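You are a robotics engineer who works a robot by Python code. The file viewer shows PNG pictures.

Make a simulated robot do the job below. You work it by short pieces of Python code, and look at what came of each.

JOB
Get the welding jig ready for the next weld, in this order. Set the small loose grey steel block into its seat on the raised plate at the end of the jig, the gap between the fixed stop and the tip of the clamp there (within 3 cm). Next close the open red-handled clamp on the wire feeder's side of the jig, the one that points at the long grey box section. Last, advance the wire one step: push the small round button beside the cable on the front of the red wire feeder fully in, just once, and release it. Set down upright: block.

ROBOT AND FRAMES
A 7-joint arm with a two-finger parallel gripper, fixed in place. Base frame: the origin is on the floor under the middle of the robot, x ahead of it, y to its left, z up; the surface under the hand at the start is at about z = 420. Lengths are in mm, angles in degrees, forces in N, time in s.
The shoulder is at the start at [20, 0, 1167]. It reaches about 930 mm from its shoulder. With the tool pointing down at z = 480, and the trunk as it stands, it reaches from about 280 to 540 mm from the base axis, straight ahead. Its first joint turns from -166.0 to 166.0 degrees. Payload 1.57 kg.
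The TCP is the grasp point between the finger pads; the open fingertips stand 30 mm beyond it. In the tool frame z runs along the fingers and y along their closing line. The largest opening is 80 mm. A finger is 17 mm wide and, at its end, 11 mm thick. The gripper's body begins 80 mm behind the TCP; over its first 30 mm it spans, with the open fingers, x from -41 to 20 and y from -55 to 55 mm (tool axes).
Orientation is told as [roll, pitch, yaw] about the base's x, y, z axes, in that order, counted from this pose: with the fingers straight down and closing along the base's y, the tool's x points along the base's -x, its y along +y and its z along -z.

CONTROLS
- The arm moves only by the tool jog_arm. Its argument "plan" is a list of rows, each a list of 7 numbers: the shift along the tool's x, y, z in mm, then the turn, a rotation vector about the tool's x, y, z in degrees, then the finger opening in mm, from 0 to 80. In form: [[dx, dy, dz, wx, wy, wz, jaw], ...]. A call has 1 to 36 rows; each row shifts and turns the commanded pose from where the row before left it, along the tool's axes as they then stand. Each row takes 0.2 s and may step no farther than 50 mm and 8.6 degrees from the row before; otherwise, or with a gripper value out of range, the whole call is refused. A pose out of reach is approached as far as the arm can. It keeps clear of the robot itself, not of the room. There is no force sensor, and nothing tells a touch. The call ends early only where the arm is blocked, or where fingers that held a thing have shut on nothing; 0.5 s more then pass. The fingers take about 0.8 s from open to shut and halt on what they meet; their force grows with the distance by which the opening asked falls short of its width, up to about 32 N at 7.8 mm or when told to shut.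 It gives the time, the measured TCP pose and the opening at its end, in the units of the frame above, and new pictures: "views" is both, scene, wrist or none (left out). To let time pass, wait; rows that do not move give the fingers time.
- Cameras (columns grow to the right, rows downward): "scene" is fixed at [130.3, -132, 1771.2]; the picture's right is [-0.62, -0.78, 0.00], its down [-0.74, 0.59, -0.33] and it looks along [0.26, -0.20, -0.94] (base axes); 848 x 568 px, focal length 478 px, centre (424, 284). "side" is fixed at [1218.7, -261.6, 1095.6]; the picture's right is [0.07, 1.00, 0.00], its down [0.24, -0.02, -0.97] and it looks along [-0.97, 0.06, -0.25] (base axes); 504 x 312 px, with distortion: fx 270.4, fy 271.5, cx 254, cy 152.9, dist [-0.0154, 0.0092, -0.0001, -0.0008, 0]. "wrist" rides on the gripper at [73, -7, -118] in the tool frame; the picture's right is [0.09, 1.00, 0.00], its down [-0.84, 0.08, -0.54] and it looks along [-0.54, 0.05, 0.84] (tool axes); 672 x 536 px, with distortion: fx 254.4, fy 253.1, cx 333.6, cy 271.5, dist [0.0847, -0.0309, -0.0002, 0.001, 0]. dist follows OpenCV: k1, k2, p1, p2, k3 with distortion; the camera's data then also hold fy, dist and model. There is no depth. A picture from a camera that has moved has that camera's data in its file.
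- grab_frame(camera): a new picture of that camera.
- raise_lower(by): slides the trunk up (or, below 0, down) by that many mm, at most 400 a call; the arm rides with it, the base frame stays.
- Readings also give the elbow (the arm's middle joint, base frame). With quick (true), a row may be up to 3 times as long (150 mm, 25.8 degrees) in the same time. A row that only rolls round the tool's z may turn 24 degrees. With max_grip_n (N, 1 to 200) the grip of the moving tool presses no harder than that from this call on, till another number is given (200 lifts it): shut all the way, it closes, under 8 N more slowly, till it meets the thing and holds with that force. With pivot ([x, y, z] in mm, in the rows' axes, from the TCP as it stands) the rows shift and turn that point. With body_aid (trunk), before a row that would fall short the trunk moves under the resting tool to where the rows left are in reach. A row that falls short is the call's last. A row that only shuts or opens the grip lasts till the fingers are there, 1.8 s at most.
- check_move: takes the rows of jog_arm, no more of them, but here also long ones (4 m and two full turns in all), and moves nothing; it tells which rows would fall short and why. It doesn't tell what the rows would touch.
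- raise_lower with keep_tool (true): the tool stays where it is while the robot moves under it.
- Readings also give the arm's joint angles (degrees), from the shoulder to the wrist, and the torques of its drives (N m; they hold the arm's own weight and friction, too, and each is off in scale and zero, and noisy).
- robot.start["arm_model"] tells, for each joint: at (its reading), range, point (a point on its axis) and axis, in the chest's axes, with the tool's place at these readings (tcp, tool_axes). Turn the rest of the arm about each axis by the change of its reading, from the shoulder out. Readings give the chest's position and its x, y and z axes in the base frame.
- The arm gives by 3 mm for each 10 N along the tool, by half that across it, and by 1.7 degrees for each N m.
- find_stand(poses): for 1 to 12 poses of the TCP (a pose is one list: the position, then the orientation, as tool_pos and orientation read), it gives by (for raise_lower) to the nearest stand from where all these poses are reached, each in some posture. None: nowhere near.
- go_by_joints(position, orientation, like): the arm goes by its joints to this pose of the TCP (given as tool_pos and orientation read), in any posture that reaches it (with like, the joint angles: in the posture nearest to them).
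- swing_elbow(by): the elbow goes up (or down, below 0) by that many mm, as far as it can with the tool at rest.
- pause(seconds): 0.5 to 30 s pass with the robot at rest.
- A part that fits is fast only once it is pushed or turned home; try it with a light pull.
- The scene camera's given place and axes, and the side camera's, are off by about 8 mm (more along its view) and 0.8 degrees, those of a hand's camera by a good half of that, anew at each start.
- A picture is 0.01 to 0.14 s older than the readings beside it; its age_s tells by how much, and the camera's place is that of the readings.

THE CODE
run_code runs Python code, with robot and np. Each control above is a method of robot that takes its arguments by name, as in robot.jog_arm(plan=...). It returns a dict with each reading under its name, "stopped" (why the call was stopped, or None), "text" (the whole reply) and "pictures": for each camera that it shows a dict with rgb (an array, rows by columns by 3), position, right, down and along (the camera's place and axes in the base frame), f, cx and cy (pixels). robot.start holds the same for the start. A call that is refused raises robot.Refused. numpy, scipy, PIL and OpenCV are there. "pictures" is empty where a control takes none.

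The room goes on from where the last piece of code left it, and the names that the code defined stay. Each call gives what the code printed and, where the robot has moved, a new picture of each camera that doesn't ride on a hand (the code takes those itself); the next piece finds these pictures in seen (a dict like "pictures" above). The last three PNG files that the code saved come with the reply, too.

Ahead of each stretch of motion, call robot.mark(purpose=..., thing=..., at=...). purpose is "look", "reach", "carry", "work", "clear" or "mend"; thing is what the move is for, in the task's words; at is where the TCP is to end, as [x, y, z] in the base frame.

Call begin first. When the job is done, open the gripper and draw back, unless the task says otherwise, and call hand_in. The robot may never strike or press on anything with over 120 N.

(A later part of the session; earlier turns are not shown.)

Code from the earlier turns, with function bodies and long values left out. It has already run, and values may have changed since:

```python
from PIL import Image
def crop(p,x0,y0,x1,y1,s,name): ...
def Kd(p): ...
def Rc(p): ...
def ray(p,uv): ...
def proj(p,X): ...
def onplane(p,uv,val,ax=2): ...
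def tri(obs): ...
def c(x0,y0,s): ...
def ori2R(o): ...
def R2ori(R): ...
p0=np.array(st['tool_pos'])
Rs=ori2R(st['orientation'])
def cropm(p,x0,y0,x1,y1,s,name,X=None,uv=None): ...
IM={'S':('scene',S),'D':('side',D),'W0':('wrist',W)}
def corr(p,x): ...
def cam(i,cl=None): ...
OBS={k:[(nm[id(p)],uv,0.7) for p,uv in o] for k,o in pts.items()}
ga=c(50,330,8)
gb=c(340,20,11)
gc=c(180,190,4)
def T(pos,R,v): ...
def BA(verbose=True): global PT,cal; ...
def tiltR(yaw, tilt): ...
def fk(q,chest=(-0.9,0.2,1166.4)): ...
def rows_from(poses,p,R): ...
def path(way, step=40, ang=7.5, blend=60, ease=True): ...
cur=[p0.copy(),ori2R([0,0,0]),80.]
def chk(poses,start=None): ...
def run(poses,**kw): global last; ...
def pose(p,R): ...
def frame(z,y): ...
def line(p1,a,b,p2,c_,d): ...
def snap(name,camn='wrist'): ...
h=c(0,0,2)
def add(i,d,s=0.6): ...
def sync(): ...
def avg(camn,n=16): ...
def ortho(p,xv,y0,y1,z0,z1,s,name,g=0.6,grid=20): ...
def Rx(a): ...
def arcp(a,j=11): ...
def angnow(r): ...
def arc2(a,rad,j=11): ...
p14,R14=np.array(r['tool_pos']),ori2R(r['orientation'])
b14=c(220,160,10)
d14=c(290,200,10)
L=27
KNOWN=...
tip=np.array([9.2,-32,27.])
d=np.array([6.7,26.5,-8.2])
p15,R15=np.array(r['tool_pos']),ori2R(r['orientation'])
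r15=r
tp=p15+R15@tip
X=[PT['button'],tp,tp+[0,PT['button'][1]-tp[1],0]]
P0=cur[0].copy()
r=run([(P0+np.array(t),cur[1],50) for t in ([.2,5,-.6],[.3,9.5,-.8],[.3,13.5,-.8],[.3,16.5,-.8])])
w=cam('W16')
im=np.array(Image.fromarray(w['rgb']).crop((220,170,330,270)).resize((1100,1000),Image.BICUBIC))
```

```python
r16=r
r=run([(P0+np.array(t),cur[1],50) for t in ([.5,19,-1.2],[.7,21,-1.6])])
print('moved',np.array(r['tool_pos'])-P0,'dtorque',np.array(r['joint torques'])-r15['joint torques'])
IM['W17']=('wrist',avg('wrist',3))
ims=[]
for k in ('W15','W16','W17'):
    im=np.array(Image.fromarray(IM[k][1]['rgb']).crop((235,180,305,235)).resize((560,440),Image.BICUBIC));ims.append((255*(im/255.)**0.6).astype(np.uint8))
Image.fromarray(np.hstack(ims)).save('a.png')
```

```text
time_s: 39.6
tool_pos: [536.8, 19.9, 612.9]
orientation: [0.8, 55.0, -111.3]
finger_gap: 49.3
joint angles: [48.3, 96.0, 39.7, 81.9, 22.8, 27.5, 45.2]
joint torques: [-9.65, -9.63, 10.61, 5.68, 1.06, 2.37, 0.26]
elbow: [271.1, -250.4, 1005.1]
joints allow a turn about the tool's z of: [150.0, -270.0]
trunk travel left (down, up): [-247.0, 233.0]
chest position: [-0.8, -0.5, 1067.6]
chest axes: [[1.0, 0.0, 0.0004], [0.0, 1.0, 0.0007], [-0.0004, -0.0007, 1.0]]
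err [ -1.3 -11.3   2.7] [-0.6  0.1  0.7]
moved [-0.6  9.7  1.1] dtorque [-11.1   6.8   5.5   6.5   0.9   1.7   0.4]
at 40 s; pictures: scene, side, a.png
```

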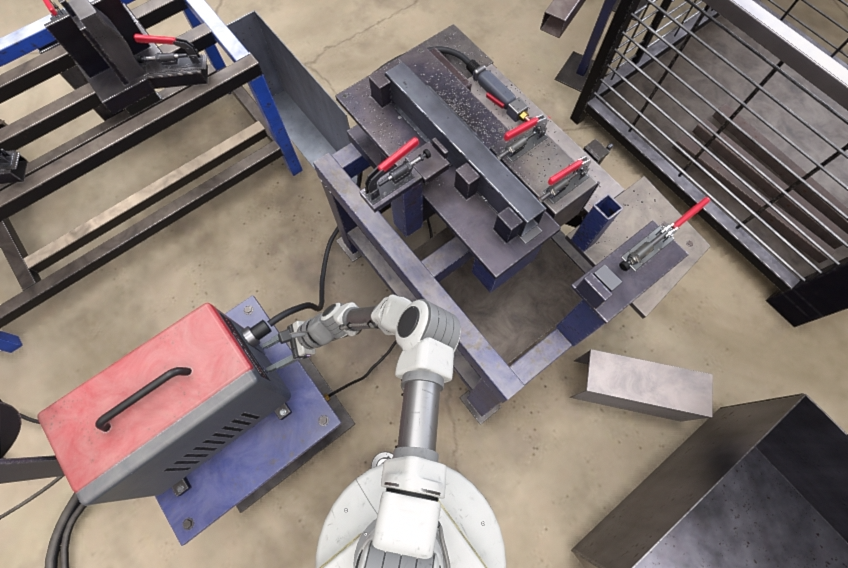

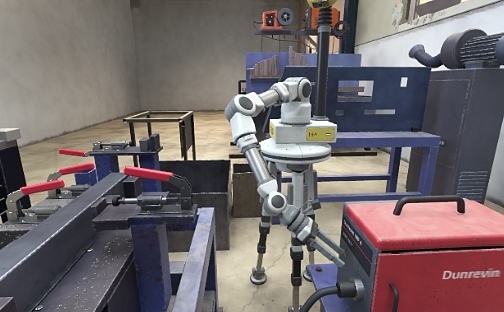

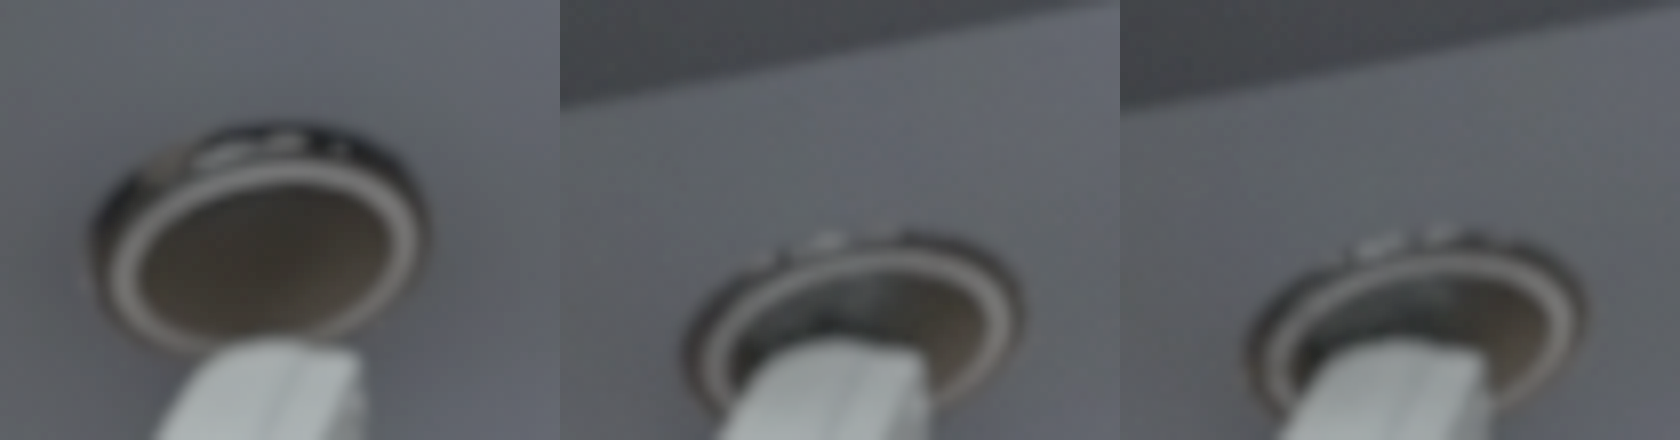

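```python
end=P0+[-25,-95,60]
robot.mark(purpose='clear',thing='small round button on the wire feeder',at=list(map(float,end)))
ps=[(P0+np.array(t),cur[1],j) for t,j in (([0,8,0],50),([-2,-15,4],50),([-10,-48,24],62),([-20,-80,48],80),([-25,-95,60],80))]
r=run(ps)
IM['W18']=('wrist',avg('wrist',6));w=cam('W18');s=snap('S18','scene');d_=snap('D18','side')
u,v=proj(w,PT['button'])[0].astype(int)
crop(w,u-50,v-40,u+50,v+40,8,'a.png')
crop(s,340,100,730,340,3.4,'b.png')
ortho(d_,638,-600,-300,780,1000,4,'c.png',0.8)
w7=cam('W7');print([onplane(w7,h(*uv),PT['rplate back right'][2]+44) for uv in [(584,351),(719,363),(709,432),(587,423)]],PT['stop top front-left'],PT['end pad'])
```

```text
time_s: 41.6
tool_pos: [512.5, -85.5, 671.1]
orientation: [0.1, 55.7, -112.5]
finger_gap: 79.9
joint angles: [58.4, 86.2, 36.9, 85.7, 20.8, 38.2, 46.9]
joint torques: [0.77, -16.31, 4.29, -1.93, 0.16, 0.82, -0.05]
elbow: [225.3, -294.3, 1063.3]
joints allow a turn about the tool's z of: [150.0, -270.0]
trunk travel left (down, up): [-247.0, 233.0]
chest position: [0.2, -0.1, 1067.0]
chest axes: [[1.0, 0.0, -0.0001], [0.0, 1.0, 0.0], [0.0001, 0.0, 1.0]]
err [ 0.1 -0.7 -0.7] [0.2 0.2 0. ]
[array([ 137.3, -605.8,  891.8]), array([ 183.7, -604.9,  891.8]), array([ 184.8, -633.5,  891.8]), array([ 137.6, -634.8,  891.8])] [ 187.4 -592.   906.6] [ 158.5 -674.   875.3]
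at 42 s; pictures: scene, side, a.png, b.png, c.png
```

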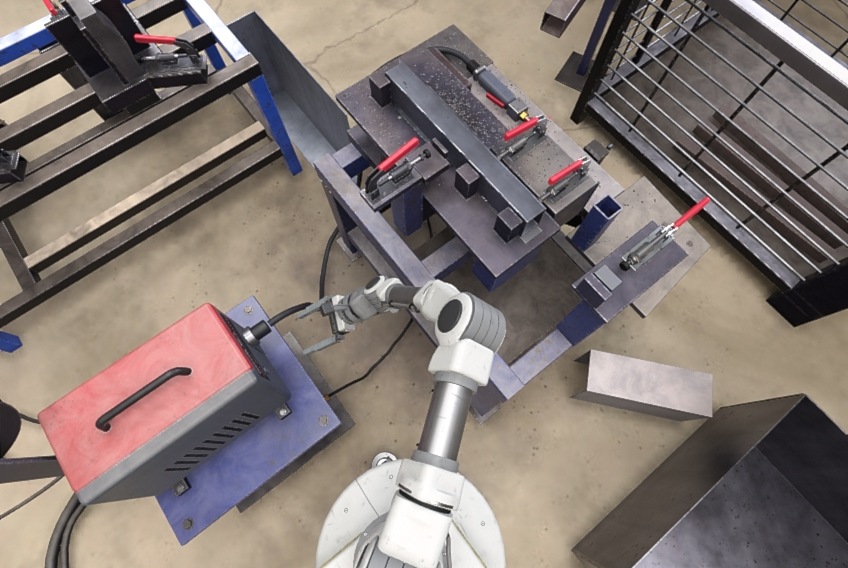

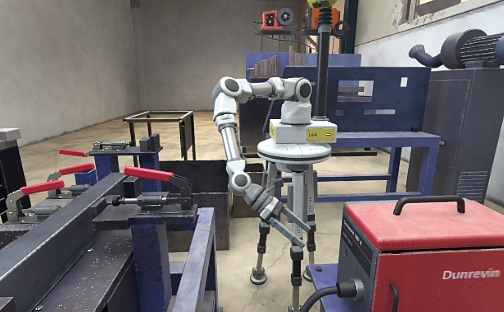

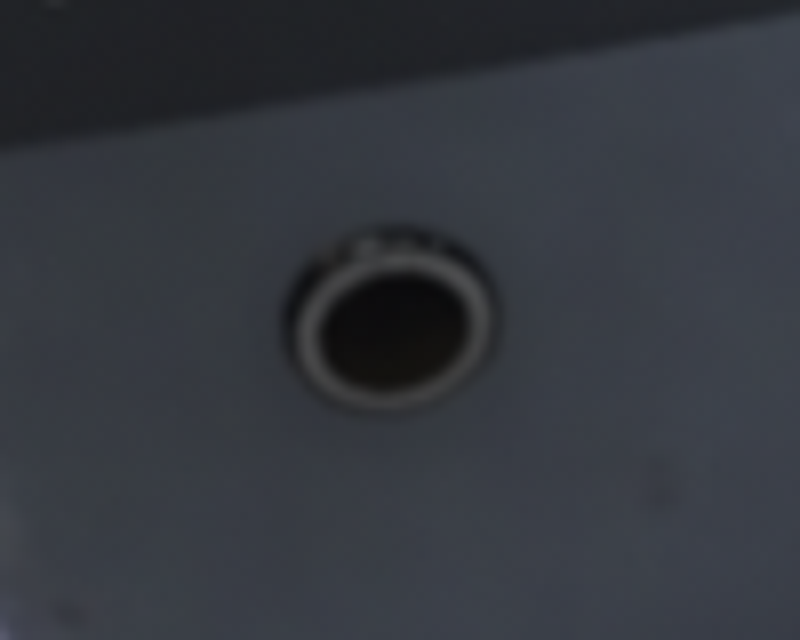

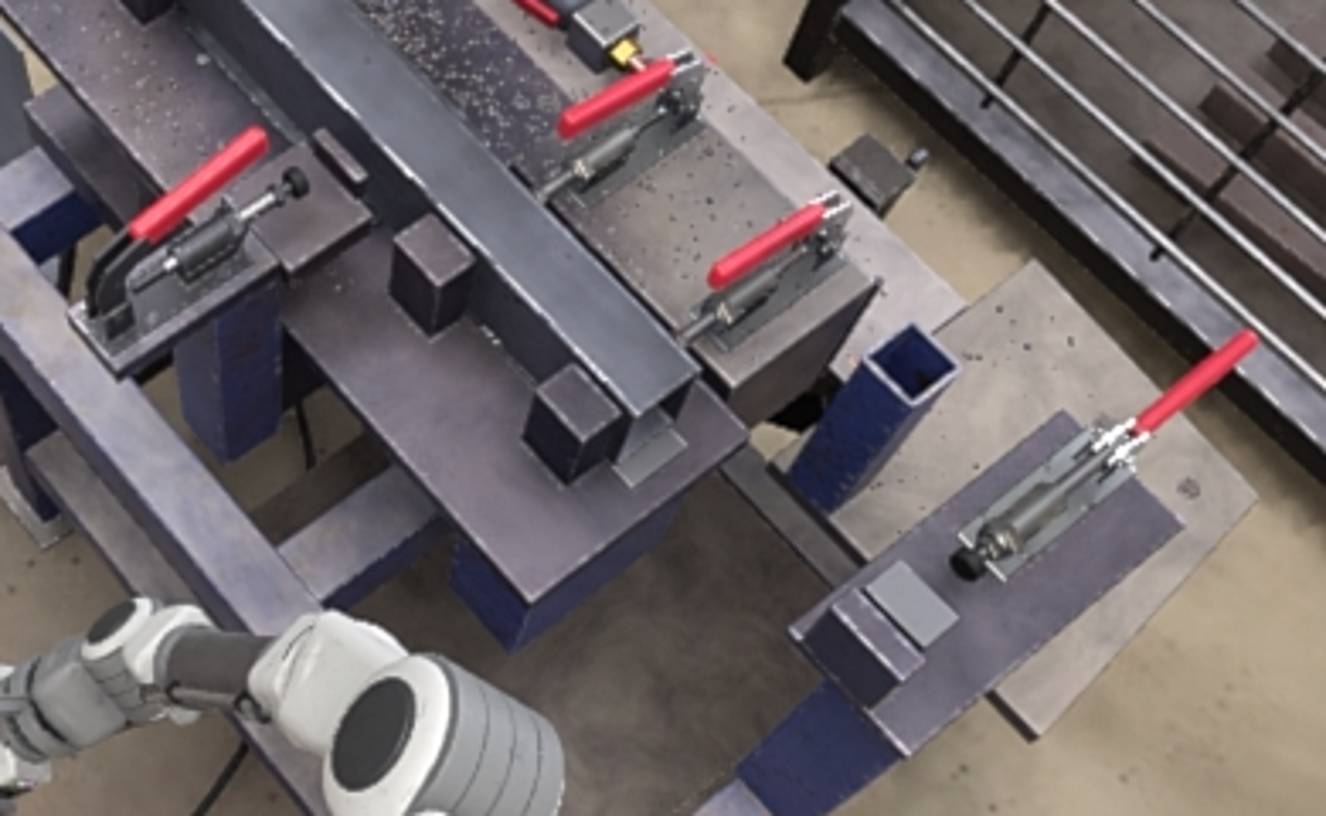

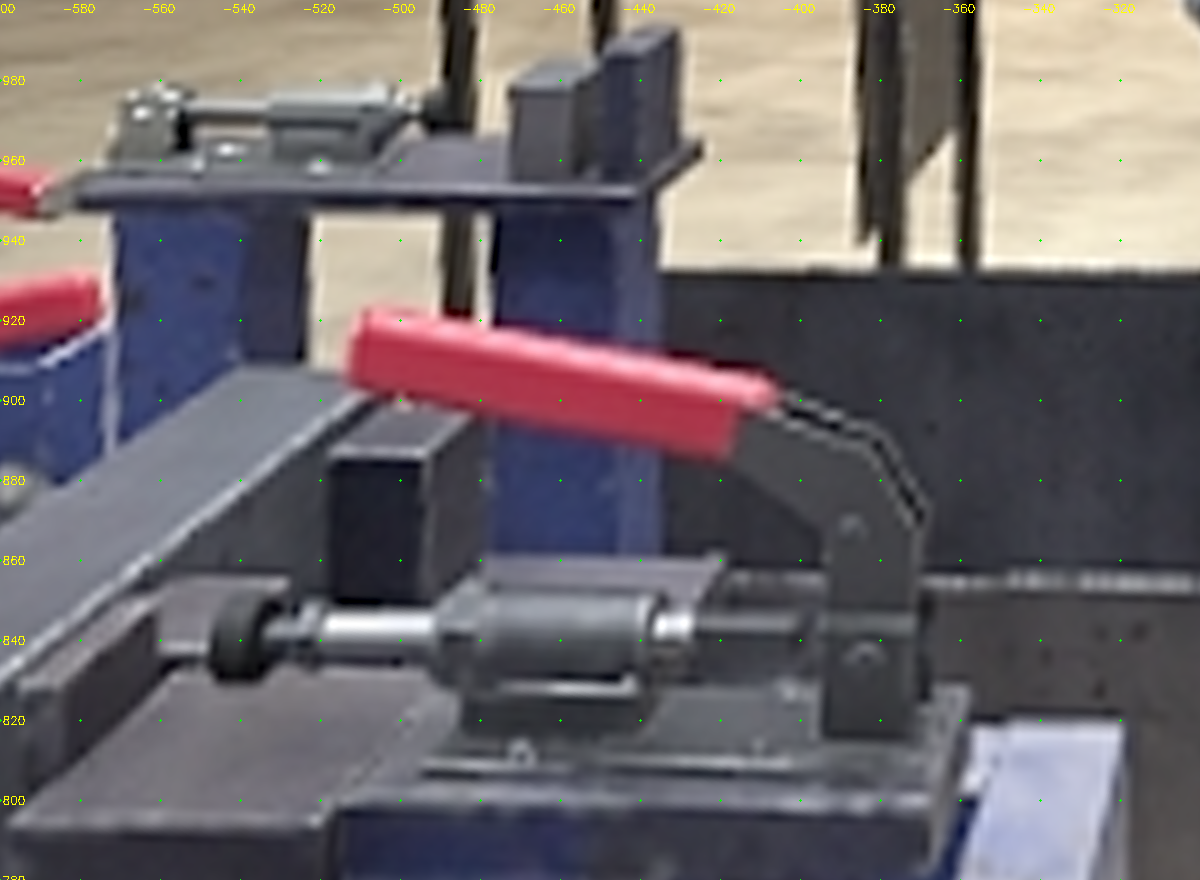

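Request:
hand_in()

```text
Handed in.
```

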